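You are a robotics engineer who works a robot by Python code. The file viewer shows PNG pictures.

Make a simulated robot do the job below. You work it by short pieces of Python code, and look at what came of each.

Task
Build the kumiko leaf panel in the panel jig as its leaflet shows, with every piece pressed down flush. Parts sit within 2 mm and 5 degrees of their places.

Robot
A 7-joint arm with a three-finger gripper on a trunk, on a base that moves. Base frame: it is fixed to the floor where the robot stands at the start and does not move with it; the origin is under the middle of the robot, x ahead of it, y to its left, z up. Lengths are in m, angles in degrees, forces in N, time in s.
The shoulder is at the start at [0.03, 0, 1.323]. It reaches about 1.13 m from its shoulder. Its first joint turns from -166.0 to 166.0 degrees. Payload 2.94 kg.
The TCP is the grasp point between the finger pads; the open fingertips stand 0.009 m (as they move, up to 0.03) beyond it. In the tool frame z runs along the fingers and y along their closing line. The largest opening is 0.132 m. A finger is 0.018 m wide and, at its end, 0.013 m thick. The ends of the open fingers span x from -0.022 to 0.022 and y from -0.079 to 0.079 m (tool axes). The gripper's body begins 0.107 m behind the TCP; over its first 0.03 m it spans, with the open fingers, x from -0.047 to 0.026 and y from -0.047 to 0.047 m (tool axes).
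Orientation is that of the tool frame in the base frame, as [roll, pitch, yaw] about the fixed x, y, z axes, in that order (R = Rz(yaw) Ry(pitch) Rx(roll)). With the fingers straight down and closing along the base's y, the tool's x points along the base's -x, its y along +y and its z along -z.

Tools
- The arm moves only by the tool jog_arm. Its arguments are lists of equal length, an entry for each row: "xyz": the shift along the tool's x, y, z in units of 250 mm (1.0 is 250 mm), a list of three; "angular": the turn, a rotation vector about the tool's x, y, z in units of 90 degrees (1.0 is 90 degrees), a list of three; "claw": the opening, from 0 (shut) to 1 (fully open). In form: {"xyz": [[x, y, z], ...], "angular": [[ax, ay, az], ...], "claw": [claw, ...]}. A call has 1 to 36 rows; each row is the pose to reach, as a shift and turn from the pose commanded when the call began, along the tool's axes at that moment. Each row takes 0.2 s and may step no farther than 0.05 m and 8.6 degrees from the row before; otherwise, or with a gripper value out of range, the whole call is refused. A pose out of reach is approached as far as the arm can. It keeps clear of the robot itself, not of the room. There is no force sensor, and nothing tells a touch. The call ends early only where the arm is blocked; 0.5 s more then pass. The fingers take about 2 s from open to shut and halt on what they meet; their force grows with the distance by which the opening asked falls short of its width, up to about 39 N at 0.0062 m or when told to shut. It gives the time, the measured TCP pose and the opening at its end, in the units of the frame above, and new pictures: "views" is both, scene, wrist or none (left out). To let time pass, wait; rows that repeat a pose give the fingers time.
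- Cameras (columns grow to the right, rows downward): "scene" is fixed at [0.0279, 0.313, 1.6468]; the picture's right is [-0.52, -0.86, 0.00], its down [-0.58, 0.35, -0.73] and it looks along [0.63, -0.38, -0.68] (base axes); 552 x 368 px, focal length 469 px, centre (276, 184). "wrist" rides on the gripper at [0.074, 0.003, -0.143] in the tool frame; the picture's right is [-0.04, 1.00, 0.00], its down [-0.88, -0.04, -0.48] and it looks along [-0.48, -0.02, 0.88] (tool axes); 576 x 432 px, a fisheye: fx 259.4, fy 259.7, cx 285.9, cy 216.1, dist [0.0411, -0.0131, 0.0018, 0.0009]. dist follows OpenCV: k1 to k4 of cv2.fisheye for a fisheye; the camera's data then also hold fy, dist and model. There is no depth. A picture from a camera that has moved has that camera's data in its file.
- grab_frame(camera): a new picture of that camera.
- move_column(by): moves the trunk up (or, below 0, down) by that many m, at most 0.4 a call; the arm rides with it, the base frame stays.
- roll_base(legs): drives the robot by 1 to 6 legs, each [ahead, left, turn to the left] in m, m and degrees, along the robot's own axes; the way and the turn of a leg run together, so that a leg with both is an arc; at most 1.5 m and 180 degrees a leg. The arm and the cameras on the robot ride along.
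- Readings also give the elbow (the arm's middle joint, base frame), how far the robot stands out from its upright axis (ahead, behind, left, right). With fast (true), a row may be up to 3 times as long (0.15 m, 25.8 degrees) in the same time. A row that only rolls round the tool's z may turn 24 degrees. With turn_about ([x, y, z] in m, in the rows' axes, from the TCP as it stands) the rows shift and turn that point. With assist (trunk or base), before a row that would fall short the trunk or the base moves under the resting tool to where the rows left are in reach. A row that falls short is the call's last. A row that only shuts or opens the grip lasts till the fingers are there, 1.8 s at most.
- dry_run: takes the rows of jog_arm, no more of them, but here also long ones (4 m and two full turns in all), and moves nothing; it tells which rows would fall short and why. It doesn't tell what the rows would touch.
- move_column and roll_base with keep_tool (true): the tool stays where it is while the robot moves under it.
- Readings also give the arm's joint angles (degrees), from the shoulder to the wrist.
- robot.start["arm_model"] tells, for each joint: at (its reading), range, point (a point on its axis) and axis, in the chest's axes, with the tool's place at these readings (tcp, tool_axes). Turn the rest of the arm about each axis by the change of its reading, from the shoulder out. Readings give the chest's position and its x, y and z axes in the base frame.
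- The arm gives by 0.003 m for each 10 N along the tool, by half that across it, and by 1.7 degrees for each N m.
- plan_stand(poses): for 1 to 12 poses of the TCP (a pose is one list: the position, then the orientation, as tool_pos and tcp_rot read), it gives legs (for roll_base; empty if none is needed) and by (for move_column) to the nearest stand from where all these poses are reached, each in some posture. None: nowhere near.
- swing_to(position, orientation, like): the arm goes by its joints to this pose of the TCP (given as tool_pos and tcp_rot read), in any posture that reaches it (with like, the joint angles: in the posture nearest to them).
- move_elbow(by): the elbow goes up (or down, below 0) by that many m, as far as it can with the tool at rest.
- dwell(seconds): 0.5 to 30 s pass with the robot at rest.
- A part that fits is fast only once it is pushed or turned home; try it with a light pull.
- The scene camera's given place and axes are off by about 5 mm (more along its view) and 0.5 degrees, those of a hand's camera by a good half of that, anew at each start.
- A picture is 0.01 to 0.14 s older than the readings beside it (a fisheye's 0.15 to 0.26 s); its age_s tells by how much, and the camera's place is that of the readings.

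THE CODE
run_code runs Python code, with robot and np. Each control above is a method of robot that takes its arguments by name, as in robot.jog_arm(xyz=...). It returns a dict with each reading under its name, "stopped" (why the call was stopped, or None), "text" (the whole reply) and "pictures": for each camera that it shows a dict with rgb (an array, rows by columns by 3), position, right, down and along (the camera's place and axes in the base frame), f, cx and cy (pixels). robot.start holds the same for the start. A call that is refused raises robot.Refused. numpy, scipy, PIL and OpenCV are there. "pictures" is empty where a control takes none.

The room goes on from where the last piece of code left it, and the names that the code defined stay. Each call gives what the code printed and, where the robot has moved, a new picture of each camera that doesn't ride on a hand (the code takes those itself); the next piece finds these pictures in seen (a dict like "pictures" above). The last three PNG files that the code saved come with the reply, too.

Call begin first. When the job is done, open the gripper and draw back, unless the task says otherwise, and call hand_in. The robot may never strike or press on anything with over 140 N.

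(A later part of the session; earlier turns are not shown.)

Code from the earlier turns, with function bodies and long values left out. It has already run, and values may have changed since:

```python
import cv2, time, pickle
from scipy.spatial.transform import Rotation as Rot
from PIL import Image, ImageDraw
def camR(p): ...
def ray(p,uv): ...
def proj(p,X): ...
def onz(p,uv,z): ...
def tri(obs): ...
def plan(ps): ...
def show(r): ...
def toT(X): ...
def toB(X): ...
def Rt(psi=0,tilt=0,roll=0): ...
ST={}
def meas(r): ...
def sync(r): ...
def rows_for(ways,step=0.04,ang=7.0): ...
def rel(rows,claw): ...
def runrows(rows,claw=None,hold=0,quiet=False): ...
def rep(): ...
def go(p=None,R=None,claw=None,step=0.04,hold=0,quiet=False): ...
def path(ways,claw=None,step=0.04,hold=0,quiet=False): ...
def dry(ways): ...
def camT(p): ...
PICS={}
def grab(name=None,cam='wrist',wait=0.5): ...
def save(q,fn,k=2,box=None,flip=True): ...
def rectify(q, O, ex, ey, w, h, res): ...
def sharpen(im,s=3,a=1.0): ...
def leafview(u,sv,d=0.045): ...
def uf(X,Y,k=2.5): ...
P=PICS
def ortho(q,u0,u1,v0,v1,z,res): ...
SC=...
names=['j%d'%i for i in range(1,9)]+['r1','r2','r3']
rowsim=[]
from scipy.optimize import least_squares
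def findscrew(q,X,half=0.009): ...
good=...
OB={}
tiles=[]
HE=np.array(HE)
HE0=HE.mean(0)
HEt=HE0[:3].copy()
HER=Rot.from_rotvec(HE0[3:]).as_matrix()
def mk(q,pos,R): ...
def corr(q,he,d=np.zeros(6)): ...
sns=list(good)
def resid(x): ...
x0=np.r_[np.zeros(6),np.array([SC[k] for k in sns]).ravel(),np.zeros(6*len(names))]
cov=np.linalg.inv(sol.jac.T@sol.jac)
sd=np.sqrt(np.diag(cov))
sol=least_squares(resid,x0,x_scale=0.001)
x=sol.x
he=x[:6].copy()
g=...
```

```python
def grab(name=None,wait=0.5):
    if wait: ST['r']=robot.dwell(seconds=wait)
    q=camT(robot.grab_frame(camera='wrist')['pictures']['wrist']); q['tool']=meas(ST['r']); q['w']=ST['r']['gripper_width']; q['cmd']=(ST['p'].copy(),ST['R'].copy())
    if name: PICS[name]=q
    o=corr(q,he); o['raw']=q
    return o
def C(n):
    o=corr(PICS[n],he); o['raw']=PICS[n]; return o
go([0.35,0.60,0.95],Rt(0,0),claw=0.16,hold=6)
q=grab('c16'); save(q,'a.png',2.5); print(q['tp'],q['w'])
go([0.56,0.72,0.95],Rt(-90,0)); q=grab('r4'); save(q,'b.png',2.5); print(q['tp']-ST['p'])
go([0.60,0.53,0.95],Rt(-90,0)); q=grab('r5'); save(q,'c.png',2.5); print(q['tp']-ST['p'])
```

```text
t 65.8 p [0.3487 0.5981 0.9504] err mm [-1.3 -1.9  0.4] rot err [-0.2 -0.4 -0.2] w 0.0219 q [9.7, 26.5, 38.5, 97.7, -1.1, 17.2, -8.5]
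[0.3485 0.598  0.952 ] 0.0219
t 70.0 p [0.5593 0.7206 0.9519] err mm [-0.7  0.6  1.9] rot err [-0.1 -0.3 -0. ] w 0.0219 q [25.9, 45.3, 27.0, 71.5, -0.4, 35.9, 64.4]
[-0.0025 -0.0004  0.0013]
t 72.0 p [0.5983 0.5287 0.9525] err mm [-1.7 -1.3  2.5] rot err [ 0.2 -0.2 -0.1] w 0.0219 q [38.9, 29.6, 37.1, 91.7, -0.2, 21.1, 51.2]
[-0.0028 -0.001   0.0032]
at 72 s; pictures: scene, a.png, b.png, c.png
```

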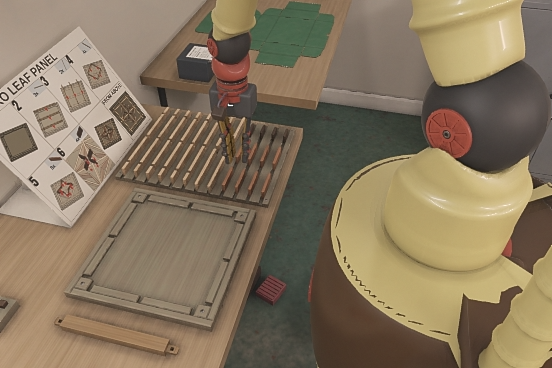

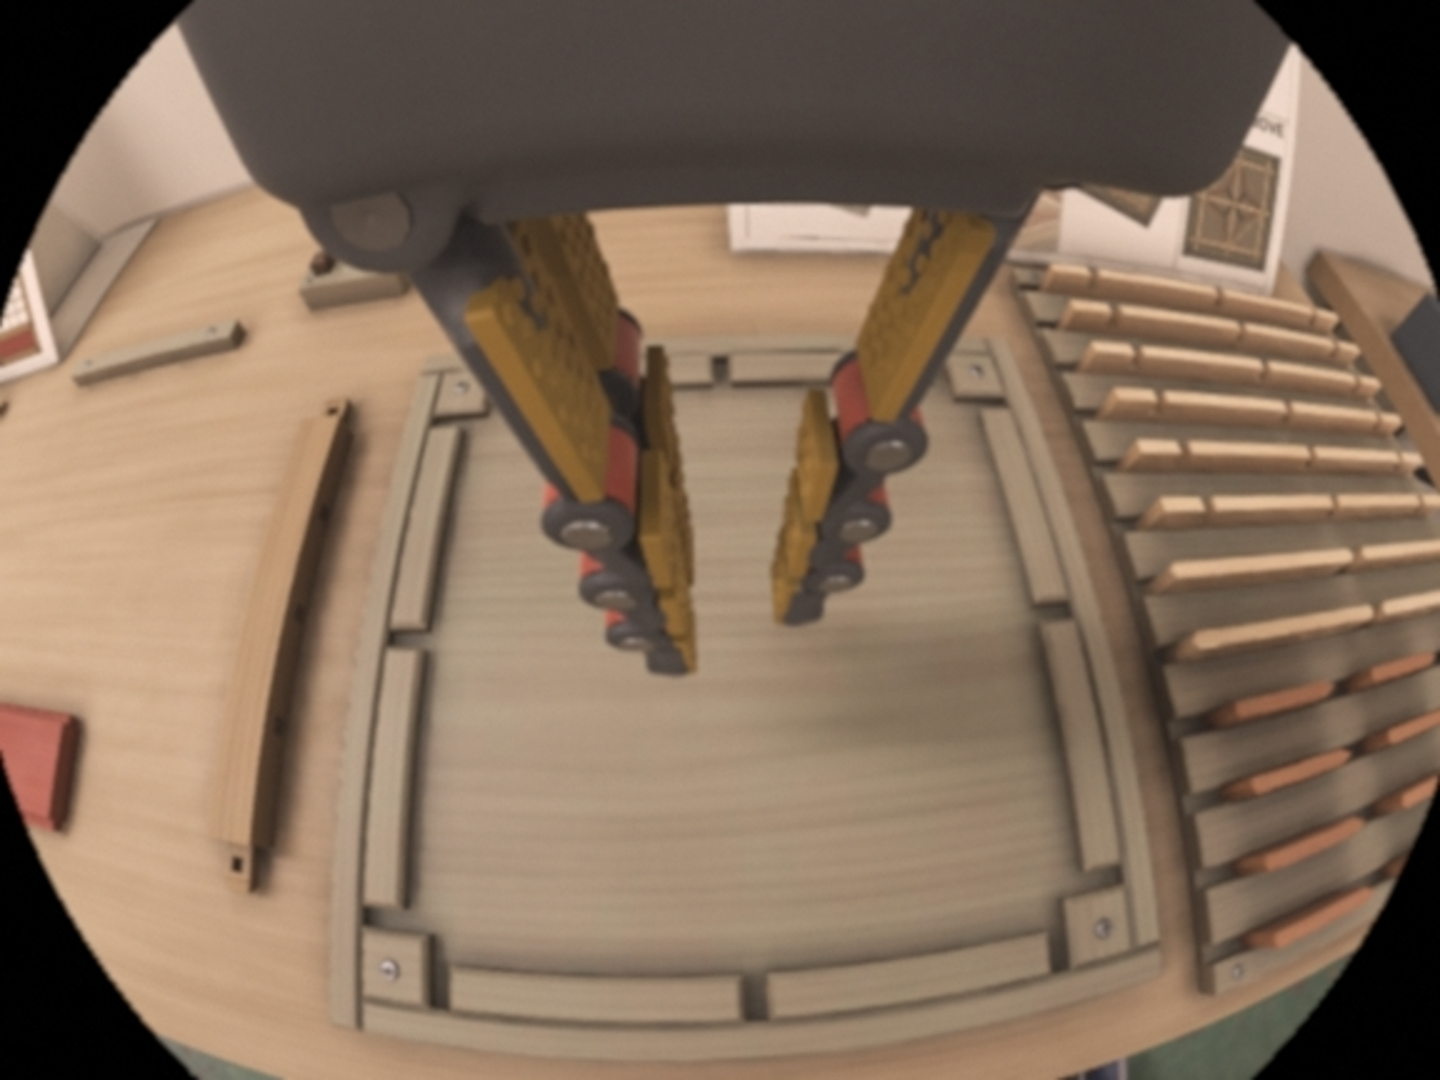

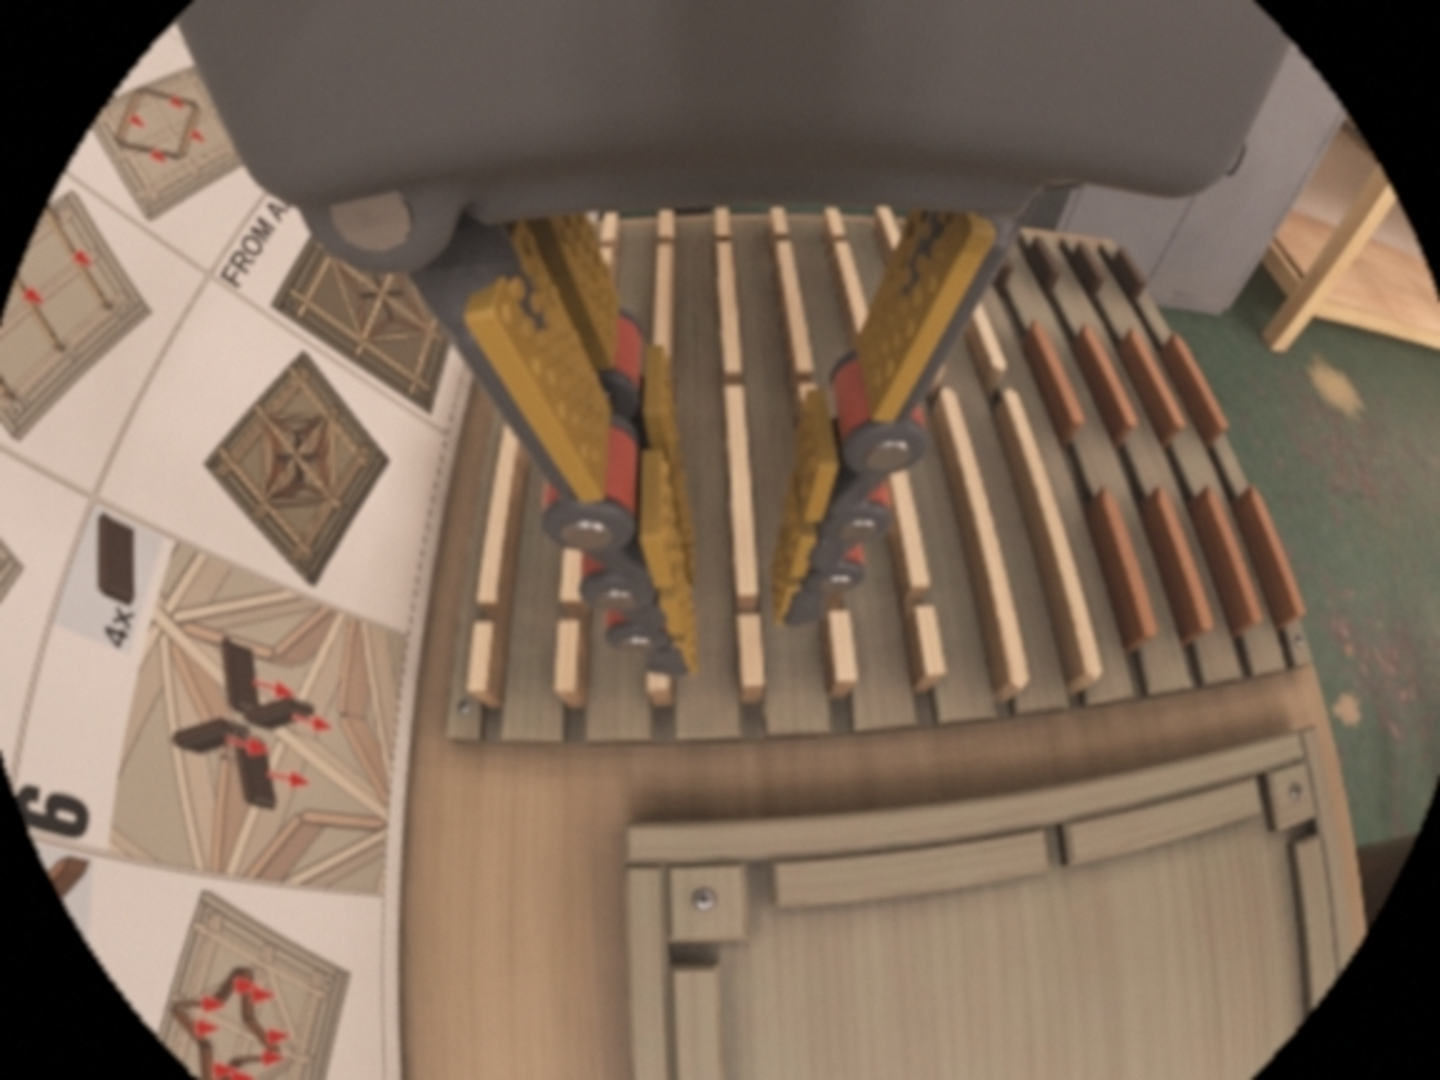

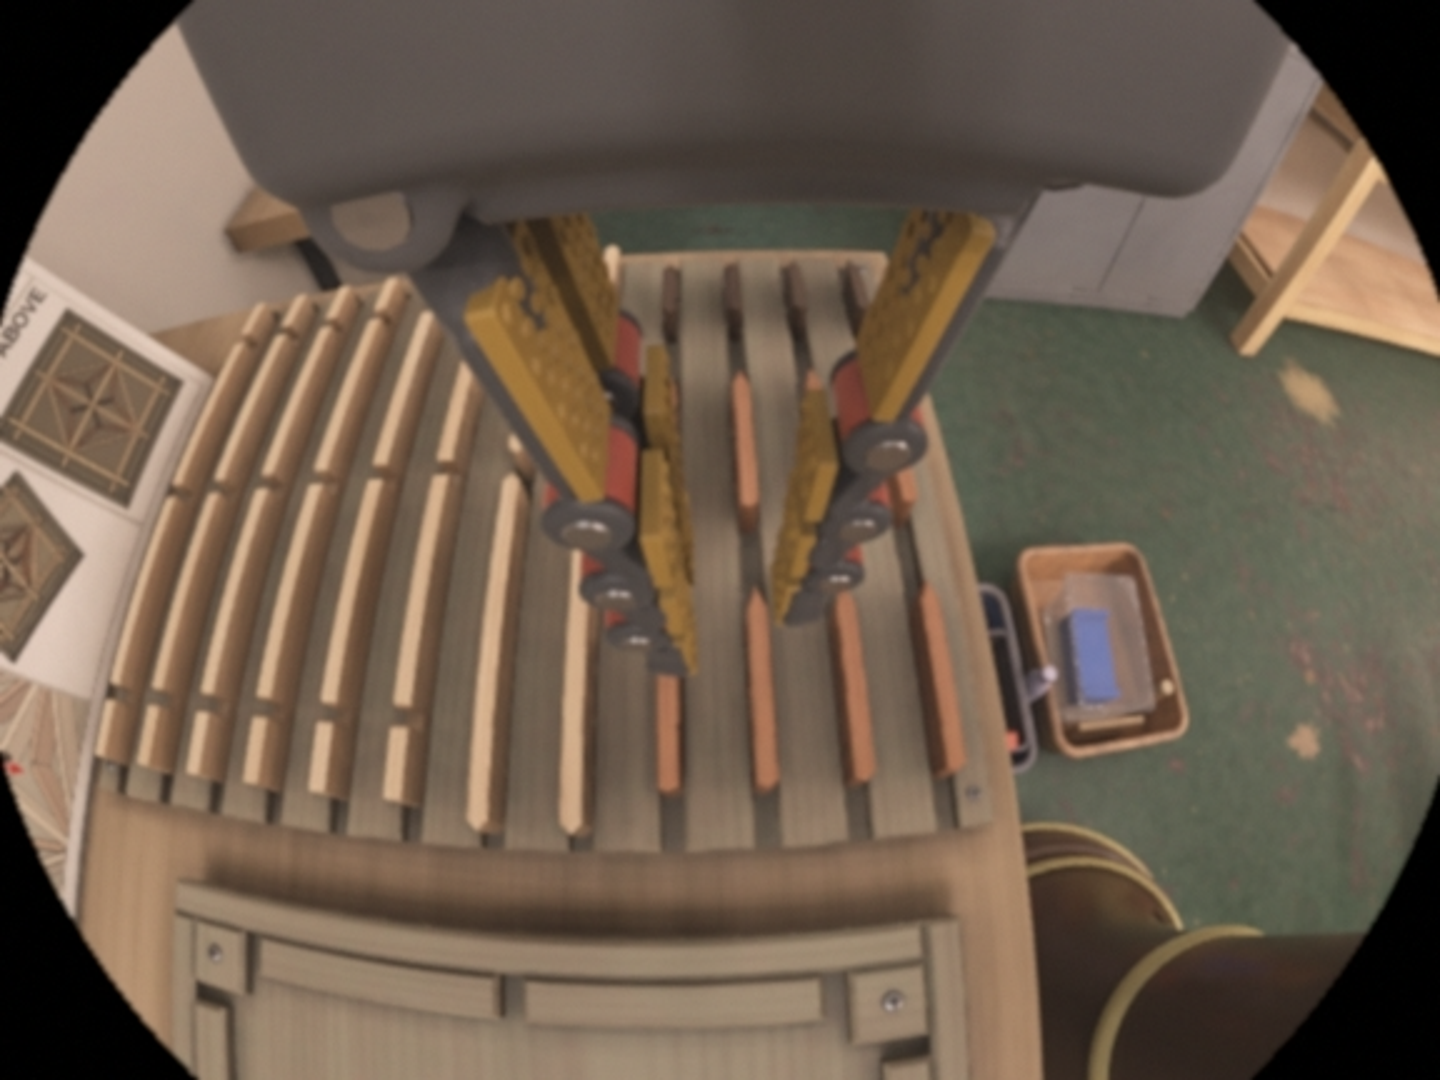

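```python
def grid(im,u0,v1,res,stepm=0.01,lab=2,col=(0,255,255)):
    im=Image.fromarray(im); d=ImageDraw.Draw(im)
    W,H=im.size
    k=int(np.ceil(u0/stepm))
    while (k*stepm-u0)/res<W:
        x=(k*stepm-u0)/res; d.line([(x,0),(x,8)],fill=col); d.line([(x,H-8),(x,H)],fill=col)
        if k%lab==0: d.text((x+2,8),'%g'%round(k*stepm*1000,1),fill=col)
        k+=1
    k=int(np.floor(v1/stepm))
    while (v1-k*stepm)/res<H:
        y=(v1-k*stepm)/res; d.line([(0,y),(8,y)],fill=col); d.line([(W-8,y),(W,y)],fill=col)
        if k%lab==0: d.text((10,y-5),'%g'%round(k*stepm*1000,1),fill=col)
        k-=1
    return np.array(im)
def bright(im):
    f=im.astype(np.float32); return f[...,0]
# height of strip tops: compare r1,r2 (v-baseline) and r1,r4/r5 (u-baseline)
for z in np.arange(0.868,0.888,0.002):
    out=[]
    for a_,b_,box in [('r1','r2',(0.65,0.73,0.65,0.80)),('r1','r5',(0.555,0.60,0.66,0.75)),('r2','r3',(0.65,0.73,0.58,0.72))]:
        A=bright(ortho(C(a_),*box,z,0.0005));B=bright(ortho(C(b_),*box,z,0.0005))
        A=np.clip(A-np.percentile(A,72),0,None);B=np.clip(B-np.percentile(B,72),0,None)
        out.append(np.corrcoef(A.ravel(),B.ravel())[0,1])
    print(round(z,4),np.round(out,3))
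```

```text
0.868 [-0.265 -0.203  0.072]
0.87 [-0.205 -0.163  0.243]
0.872 [-0.035 -0.058  0.456]
0.874 [0.22  0.141 0.69 ]
0.876 [0.505 0.391 0.876]
0.878 [0.784 0.646 0.972]
0.88 [0.965 0.891 0.922]
0.882 [0.912 0.962 0.756]
0.884 [0.654 0.743 0.541]
0.886 [0.336 0.425 0.302]
0.888 [0.043 0.119 0.066]
at 72 s; pictures: none, as the robot has not moved
```

```python
def omap(q,u0,u1,v0,v1,z,res,stepm=0.01,lab=2,sh=0):
    im=ortho(q,u0,u1,v0,v1,z,res)
    if sh: im=sharpen(im,0.001/res,sh)
    return grid(im,u0,v1,res,stepm,lab)
Image.fromarray(omap(C('r1'),0.53,0.86,0.62,0.85,0.880,0.00022)).save('a.png')
Image.fromarray(omap(C('r2'),0.53,0.86,0.48,0.71,0.880,0.00022)).save('b.png')
Image.fromarray(omap(C('r3'),0.53,0.86,0.42,0.65,0.880,0.00022)).save('c.png')
```

```text
at 72 s; pictures: a.png, b.png, c.png
```

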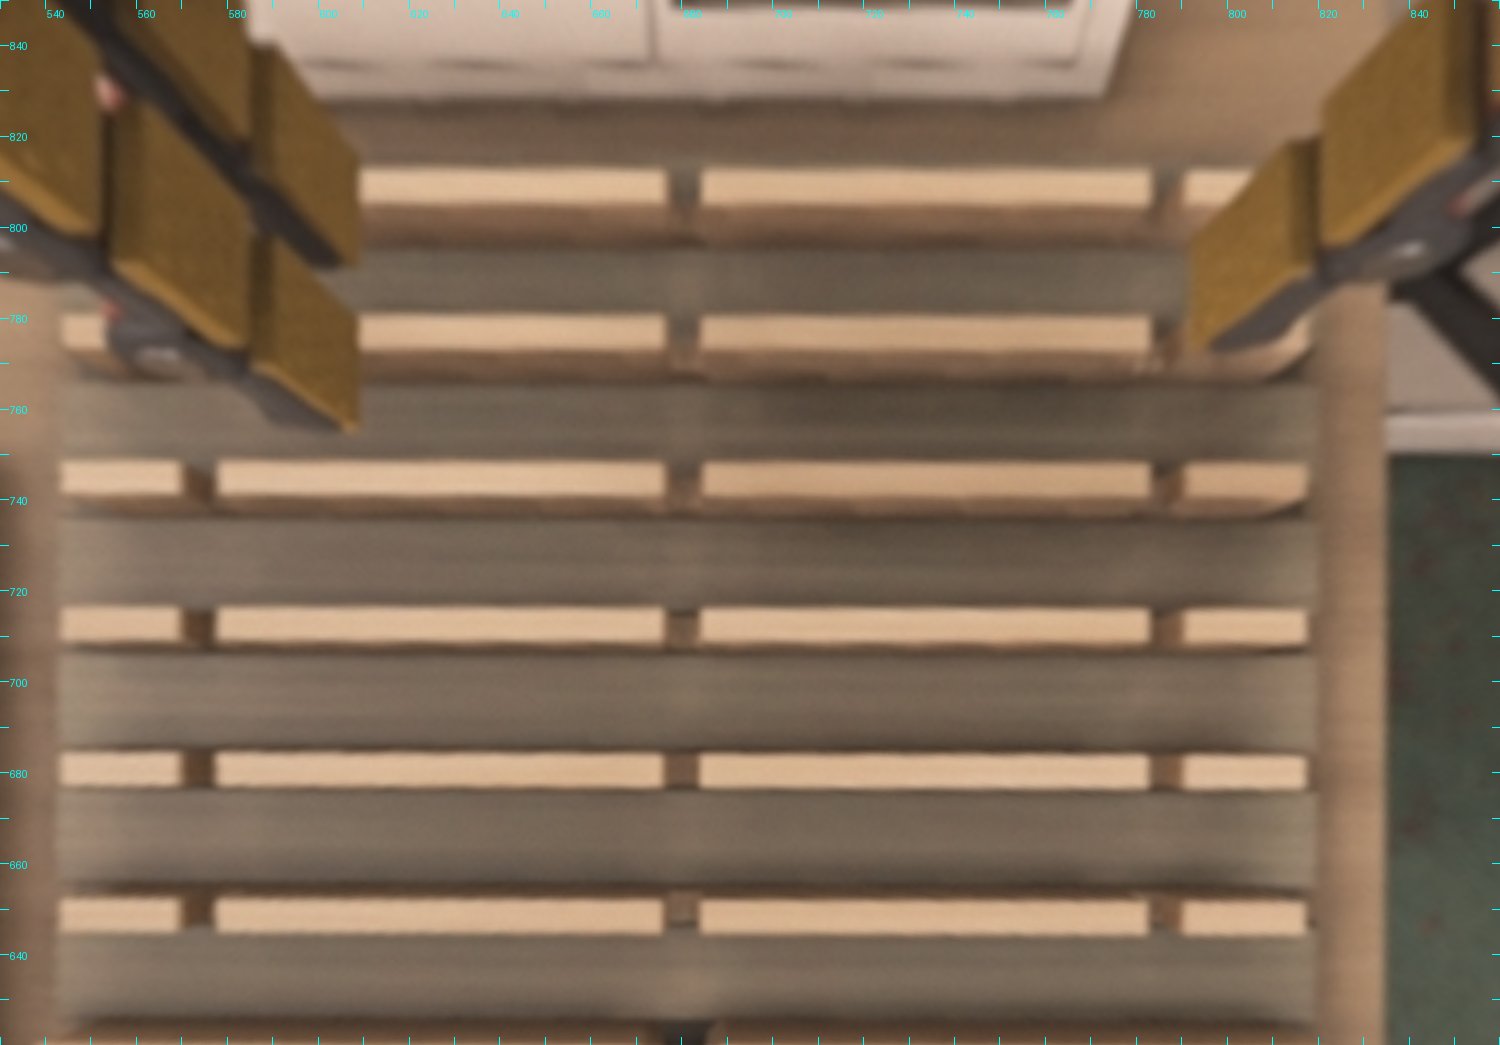

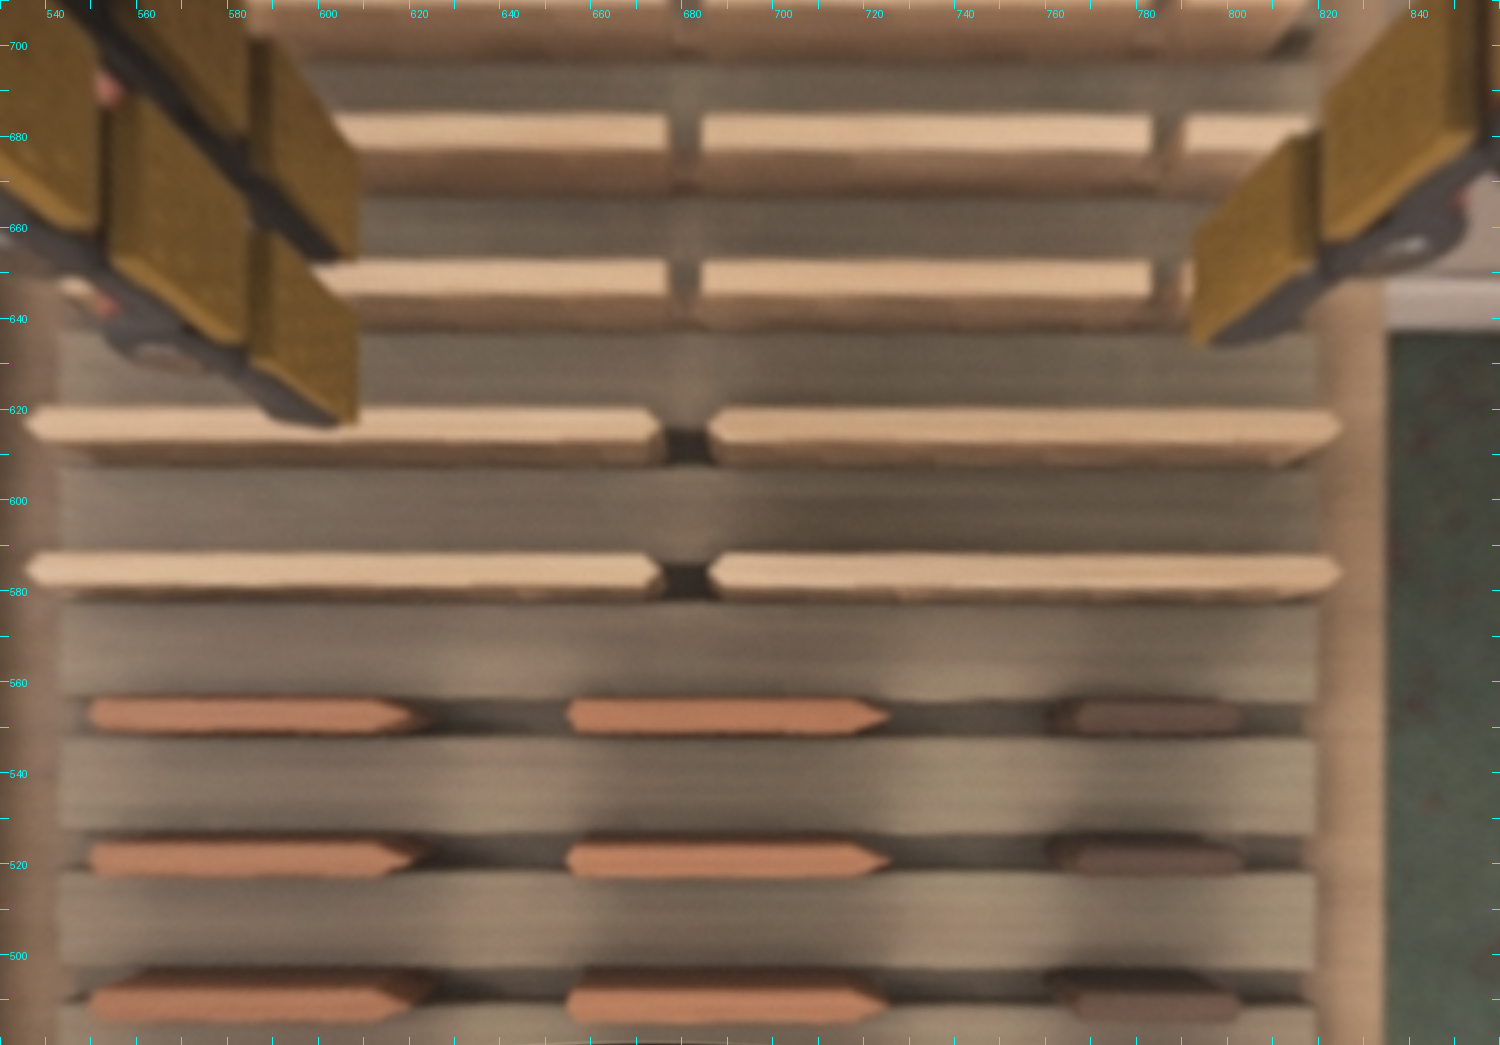

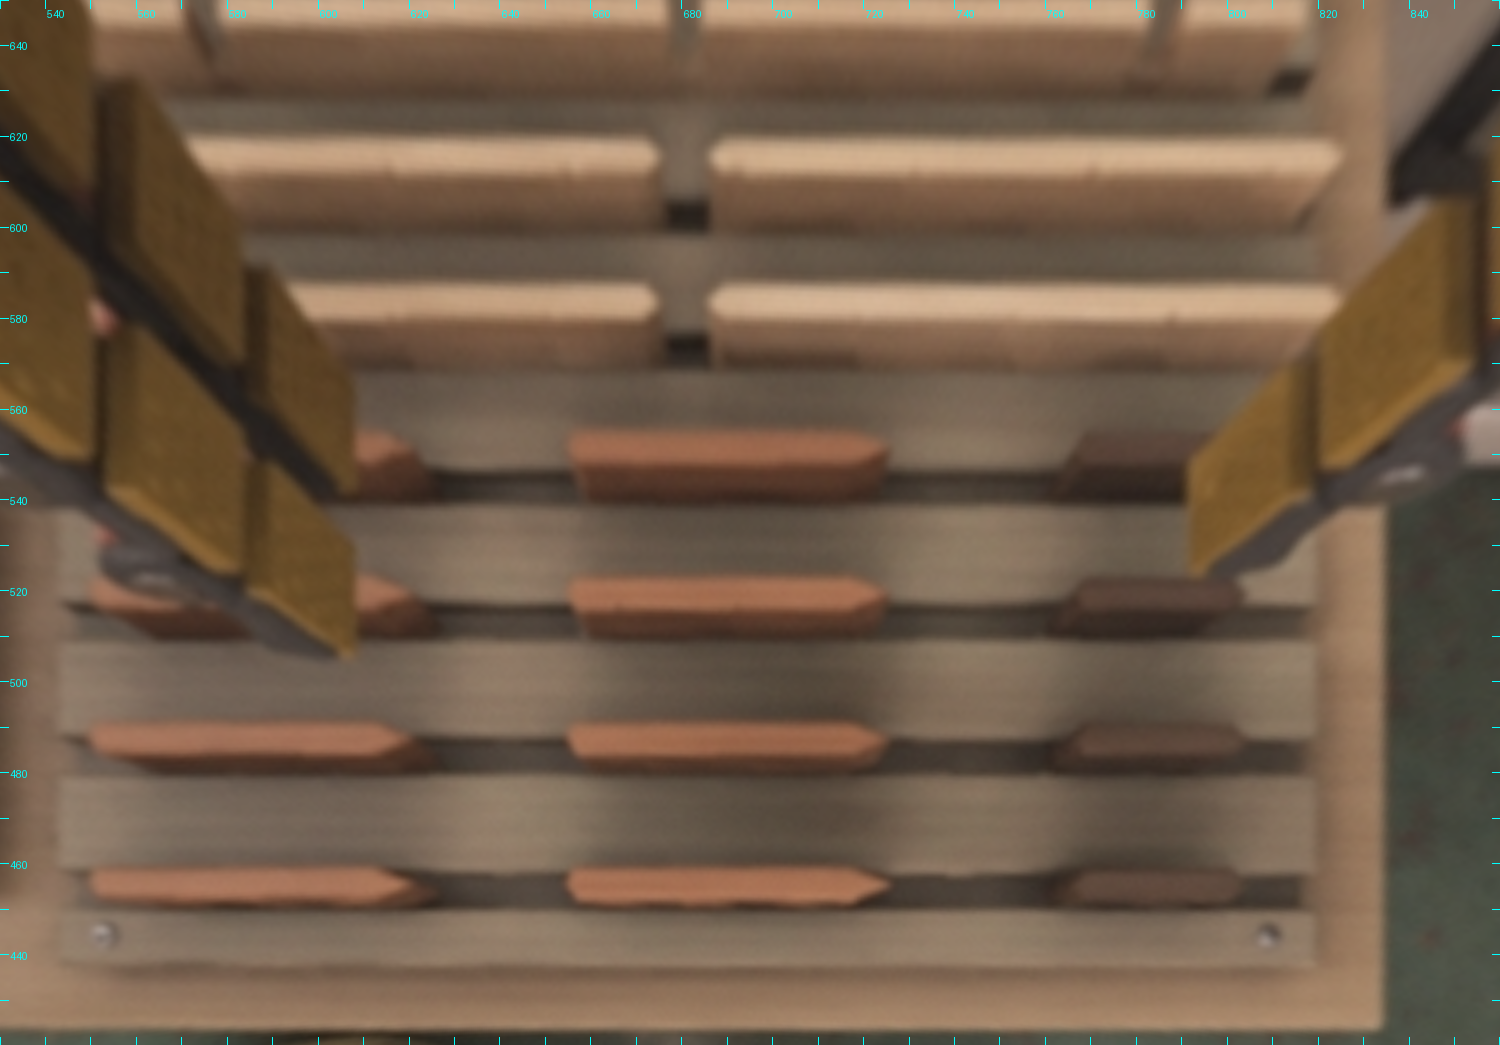

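```python
def errof(q,p,R): return np.array(p)-q['tp'], Rot.from_matrix(R@q['tR'].T).as_rotvec(degrees=True)
BI={'p':np.array([0.0015,0.001,-0.002]),'r':np.zeros(3)}
def cmd_of(p,R): return np.array(p)+BI['p'], Rot.from_rotvec(BI['r'],degrees=True).as_matrix()@R
def mv(p,R,claw=None,step=0.04,hold=0,quiet=True):
    a,b=cmd_of(p,R); return go(a,b,claw,step,hold,quiet)
def fine(p,R,n=3,tol=0.0002,rtol=0.08,claw=None,step=0.04,verbose=True,name=None):
    for i in range(n+1):
        mv(p,R,claw,step); q=grab(name); e,er=errof(q,p,R)
        if verbose: print('  fine',i,(e*1000).round(2),er.round(2))
        if (np.abs(e).max()<tol and np.abs(er).max()<rtol) or i==n: break
        BI['p']=BI['p']+e; BI['r']=BI['r']+er
    return q
q=fine([0.35,0.608,0.91],Rt(-90,0),n=4,claw=0.06)
print(q['w'])
for z in np.arange(0.906,0.875,-0.002):
    mv([0.35,0.608,z],Rt(-90,0)); q=grab(); e,er=errof(q,[0.35,0.608,z],Rt(-90,0)); print(round(z,4),q['tp'],(e*1000).round(2),er.round(2),q['w'])
    if e[2]<-0.002: break
save(q,'a.png',2.5)
mv([0.35,0.608,0.92],Rt(-90,0))
```

```text
fine 0 [ 0.28 -0.36  1.6 ] [ 0.18  0.1  -0.  ]
  fine 1 [0.9  0.26 0.2 ] [ 0.02  0.1  -0.02]
  fine 2 [-0.38  0.46 -0.21] [-0.2  -0.03  0.07]
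  fine 3 [-0.93 -1.36  0.61] [-0.36 -0.04 -0.05]
  fine 4 [ 0.34  1.81 -0.6 ] [0.24 0.02 0.03]
0.0077
0.906 [0.3502 0.6071 0.9076] [-0.23  0.93 -1.65] [ 0.21  0.13 -0.05] 0.0077
0.904 [0.3504 0.6062 0.9054] [-0.37  1.78 -1.39] [0.3  0.16 0.06] 0.0077
0.902 [0.3495 0.6063 0.902 ] [ 0.48  1.69 -0.01] [ 0.24  0.1  -0.01] 0.0077
0.9 [0.3504 0.6067 0.9018] [-0.38  1.3  -1.79] [0.22 0.16 0.06] 0.0077
0.898 [0.3508 0.6065 0.8991] [-0.79  1.55 -1.13] [ 0.19  0.05 -0.03] 0.0077
0.896 [0.3502 0.6076 0.8951] [-0.18  0.42  0.88] [ 0.3   0.11 -0.06] 0.0077
0.894 [0.3502 0.6069 0.8947] [-0.15  1.11 -0.68] [0.25 0.16 0.02] 0.0077
0.892 [0.35   0.6076 0.8937] [-0.03  0.45 -1.65] [ 0.23  0.13 -0.07] 0.0077
0.89 [0.3497 0.6056 0.8909] [ 0.27  2.43 -0.92] [0.23 0.19 0.05] 0.0077
0.888 [0.3503 0.6073 0.8893] [-0.34  0.71 -1.29] [0.24 0.01 0.07] 0.0074
0.886 [0.3503 0.6076 0.8892] [-0.34  0.44 -3.18] [0.18 0.01 0.07] 0.0074
at 92 s; pictures: scene, a.png
```

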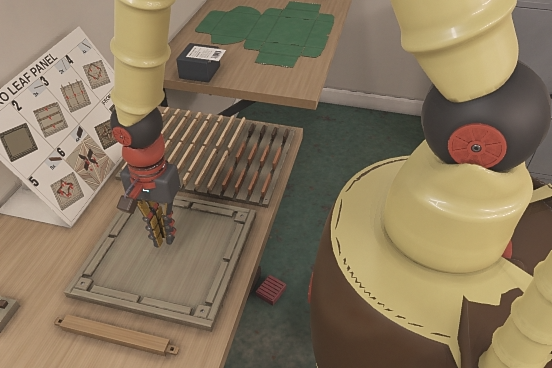

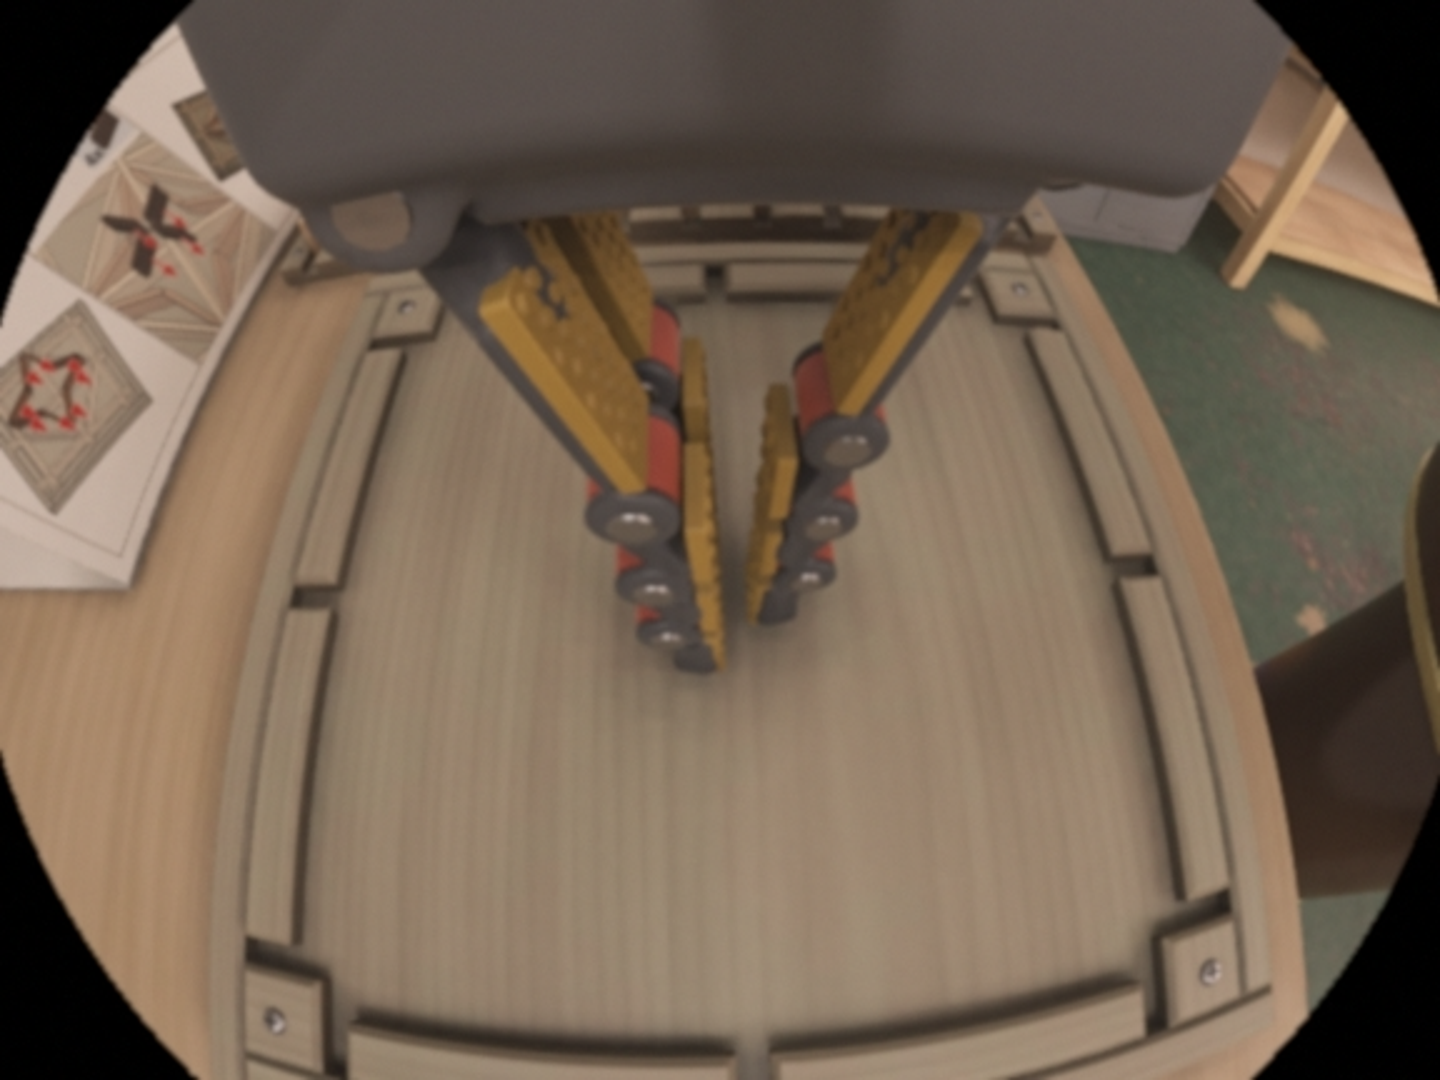

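```python
from scipy.ndimage import map_coordinates
def gray(q,s1=0.8,s2=4):
    g=np.log(q['rgb'].astype(np.float32).mean(2)+8); return cv2.GaussianBlur(g,(0,0),s1)-cv2.GaussianBlur(g,(0,0),s2)
def polymask(pts):
    m=np.zeros((432,576),np.uint8); cv2.fillPoly(m,[np.array([uf(*p) for p in pts]).round().astype(np.int32)],1); return m>0
yy,xx=np.mgrid[:432,:576]
GM=polymask([(130,-10),(230,220),(330,290),(430,330),(525,520),(570,620),(630,700),(720,700),(850,650),(900,580),(950,450),(1050,240),(1230,220),(1330,-10)])|(np.hypot(xx-286,yy-216)>285)
def shifted(q,d):
    R=Rot.from_rotvec(d[3:]).as_matrix(); tp=q['tp']+d[:3]
    o=mk(q,tp+R@(q['position']-q['tp']),R@camR(q)); o['tp']=tp;o['tR']=R@q['tR']; return o
def align_planar(ref,q,z=0.869):
    g0=gray(ref);g1=gray(q); gm=np.hypot(*np.gradient(g0))
    m=(~GM)&(gm>0.01); uv=np.stack([xx[m],yy[m]],1); X=onz(ref,uv,z); I=g0[m]
    ok=(np.abs(X[:,0]-0.35)<0.15)&(np.abs(X[:,1]-0.608)<0.15); X=X[ok];I=I[ok]
    def f(d):
        p=proj(shifted(q,d),X); return map_coordinates(g1,[p[:,1],p[:,0]],order=1)-I
    s=least_squares(f,np.zeros(6),x_scale=0.001,diff_step=None,loss='soft_l1',f_scale=0.02,jac='3-point')
    return shifted(q,s.x),s.x
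ref=None;T=[]
for k,(du,dv,dz) in enumerate([(0,0,0),(0,0,0),(0,0,-1),(0,0,-2),(0.5,0,-2),(1,0,-2),(1,0.5,-2),(1,1,-2),(1,0.5,-2),(0,0,0),(0,0,-4),(0,0,-6)]):
    p=np.array([0.35,0.608,0.92])+np.array([du,dv,dz])/1000
    mv(p,Rt(-90,0)); q=grab()
    if ref is None: ref=q
    o,d=align_planar(ref,q)
    print((du,dv,dz),'read',((q['tp']-ref['tp'])*1000).round(2),'img',((o['tp']-ref['tp'])*1000).round(2),'rot read',Rot.from_matrix(q['tR']@ref['tR'].T).as_rotvec(degrees=True).round(2),'img',Rot.from_matrix(o['tR']@ref['tR'].T).as_rotvec(degrees=True).round(2),'tool',((q['tool'][0]-ref['tp'])*1000).round(2))
```

```text
(0, 0, 0) read [0. 0. 0.] img [0. 0. 0.] rot read [0. 0. 0.] img [ 0.  0. -0.] tool [-0.82  1.14  0.47]
(0, 0, 0) read [ 0.   -0.13 -0.  ] img [ 0.01 -0.05  0.03] rot read [ 0. -0.  0.] img [0.01 0.01 0.  ] tool [-0.82  1.14  0.47]
(0, 0, -1) read [ 1.2  -2.55 -1.33] img [ 0.38 -0.97 -0.52] rot read [ 0.06 -0.06 -0.18] img [0.02 0.03 0.01] tool [ 1.16 -0.98 -0.83]
(0, 0, -2) read [ 1.47 -0.97 -2.1 ] img [ 0.54 -0.95 -1.74] rot read [ 0.05  0.   -0.13] img [0.01 0.06 0.02] tool [ 1.52 -0.2  -2.23]
(0.5, 0, -2) read [ 1.47 -0.97 -2.1 ] img [ 0.54 -0.95 -1.67] rot read [ 0.05  0.   -0.13] img [0.03 0.06 0.01] tool [ 1.52 -0.2  -2.23]
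(1, 0, -2) read [ 1.87 -0.62 -2.14] img [ 1.59 -0.66 -1.14] rot read [ 0.02 -0.04 -0.13] img [0.06 0.03 0.  ] tool [ 3.   -0.13 -1.13]
(1, 0.5, -2) read [ 1.87 -0.62 -2.15] img [ 1.52 -0.7  -1.21] rot read [ 0.01 -0.04 -0.13] img [0.05 0.01 0.  ] tool [ 3.   -0.13 -1.13]
(1, 1, -2) read [ 1.88 -0.2  -2.28] img [ 1.34  0.48 -1.77] rot read [ 0.11 -0.02 -0.14] img [0.01 0.02 0.01] tool [ 2.51  1.21 -1.43]
(1, 0.5, -2) read [ 1.89 -0.06 -2.28] img [ 1.38  0.44 -1.75] rot read [ 0.1  -0.02 -0.14] img [0.02 0.02 0.01] tool [ 2.43  1.28 -1.43]
(0, 0, 0) read [ 1.15 -0.8  -0.23] img [ 0.26 -0.22 -0.14] rot read [ 0.07  0.02 -0.05] img [0.06 0.03 0.  ] tool [ 2.15 -0.98 -0.63]
(0, 0, -4) read [ 3.08 -1.32 -4.02] img [ 0.6  -1.23 -3.56] rot read [ 0.06  0.09 -0.21] img [0.   0.01 0.01] tool [ 1.59 -1.83 -3.33]
(0, 0, -6) read [ 1.96 -1.62 -5.64] img [ 0.71 -1.12 -5.87] rot read [ 0.    0.03 -0.11] img [0.05 0.02 0.01] tool [ 2.22 -0.91 -7.03]
at 103 s; pictures: scene
```

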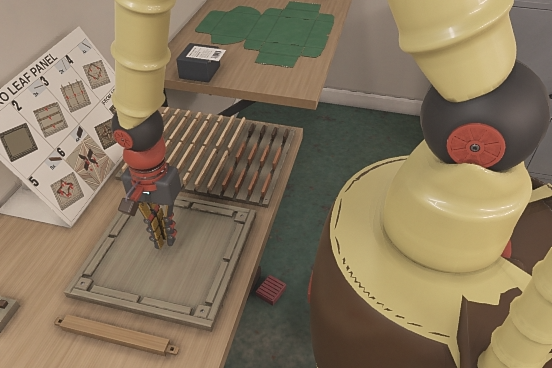

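```python
import os
print(os.cpu_count())
PICS['c06']=q['raw']
Image.fromarray(omap(C('c06'),0.19,0.51,0.445,0.765,0.871,0.00025)).save('a.png')
Image.fromarray(omap(C('j2'),0.19,0.51,0.445,0.765,0.871,0.00025)).save('b.png')
```

```text
2
at 103 s; pictures: a.png, b.png
```

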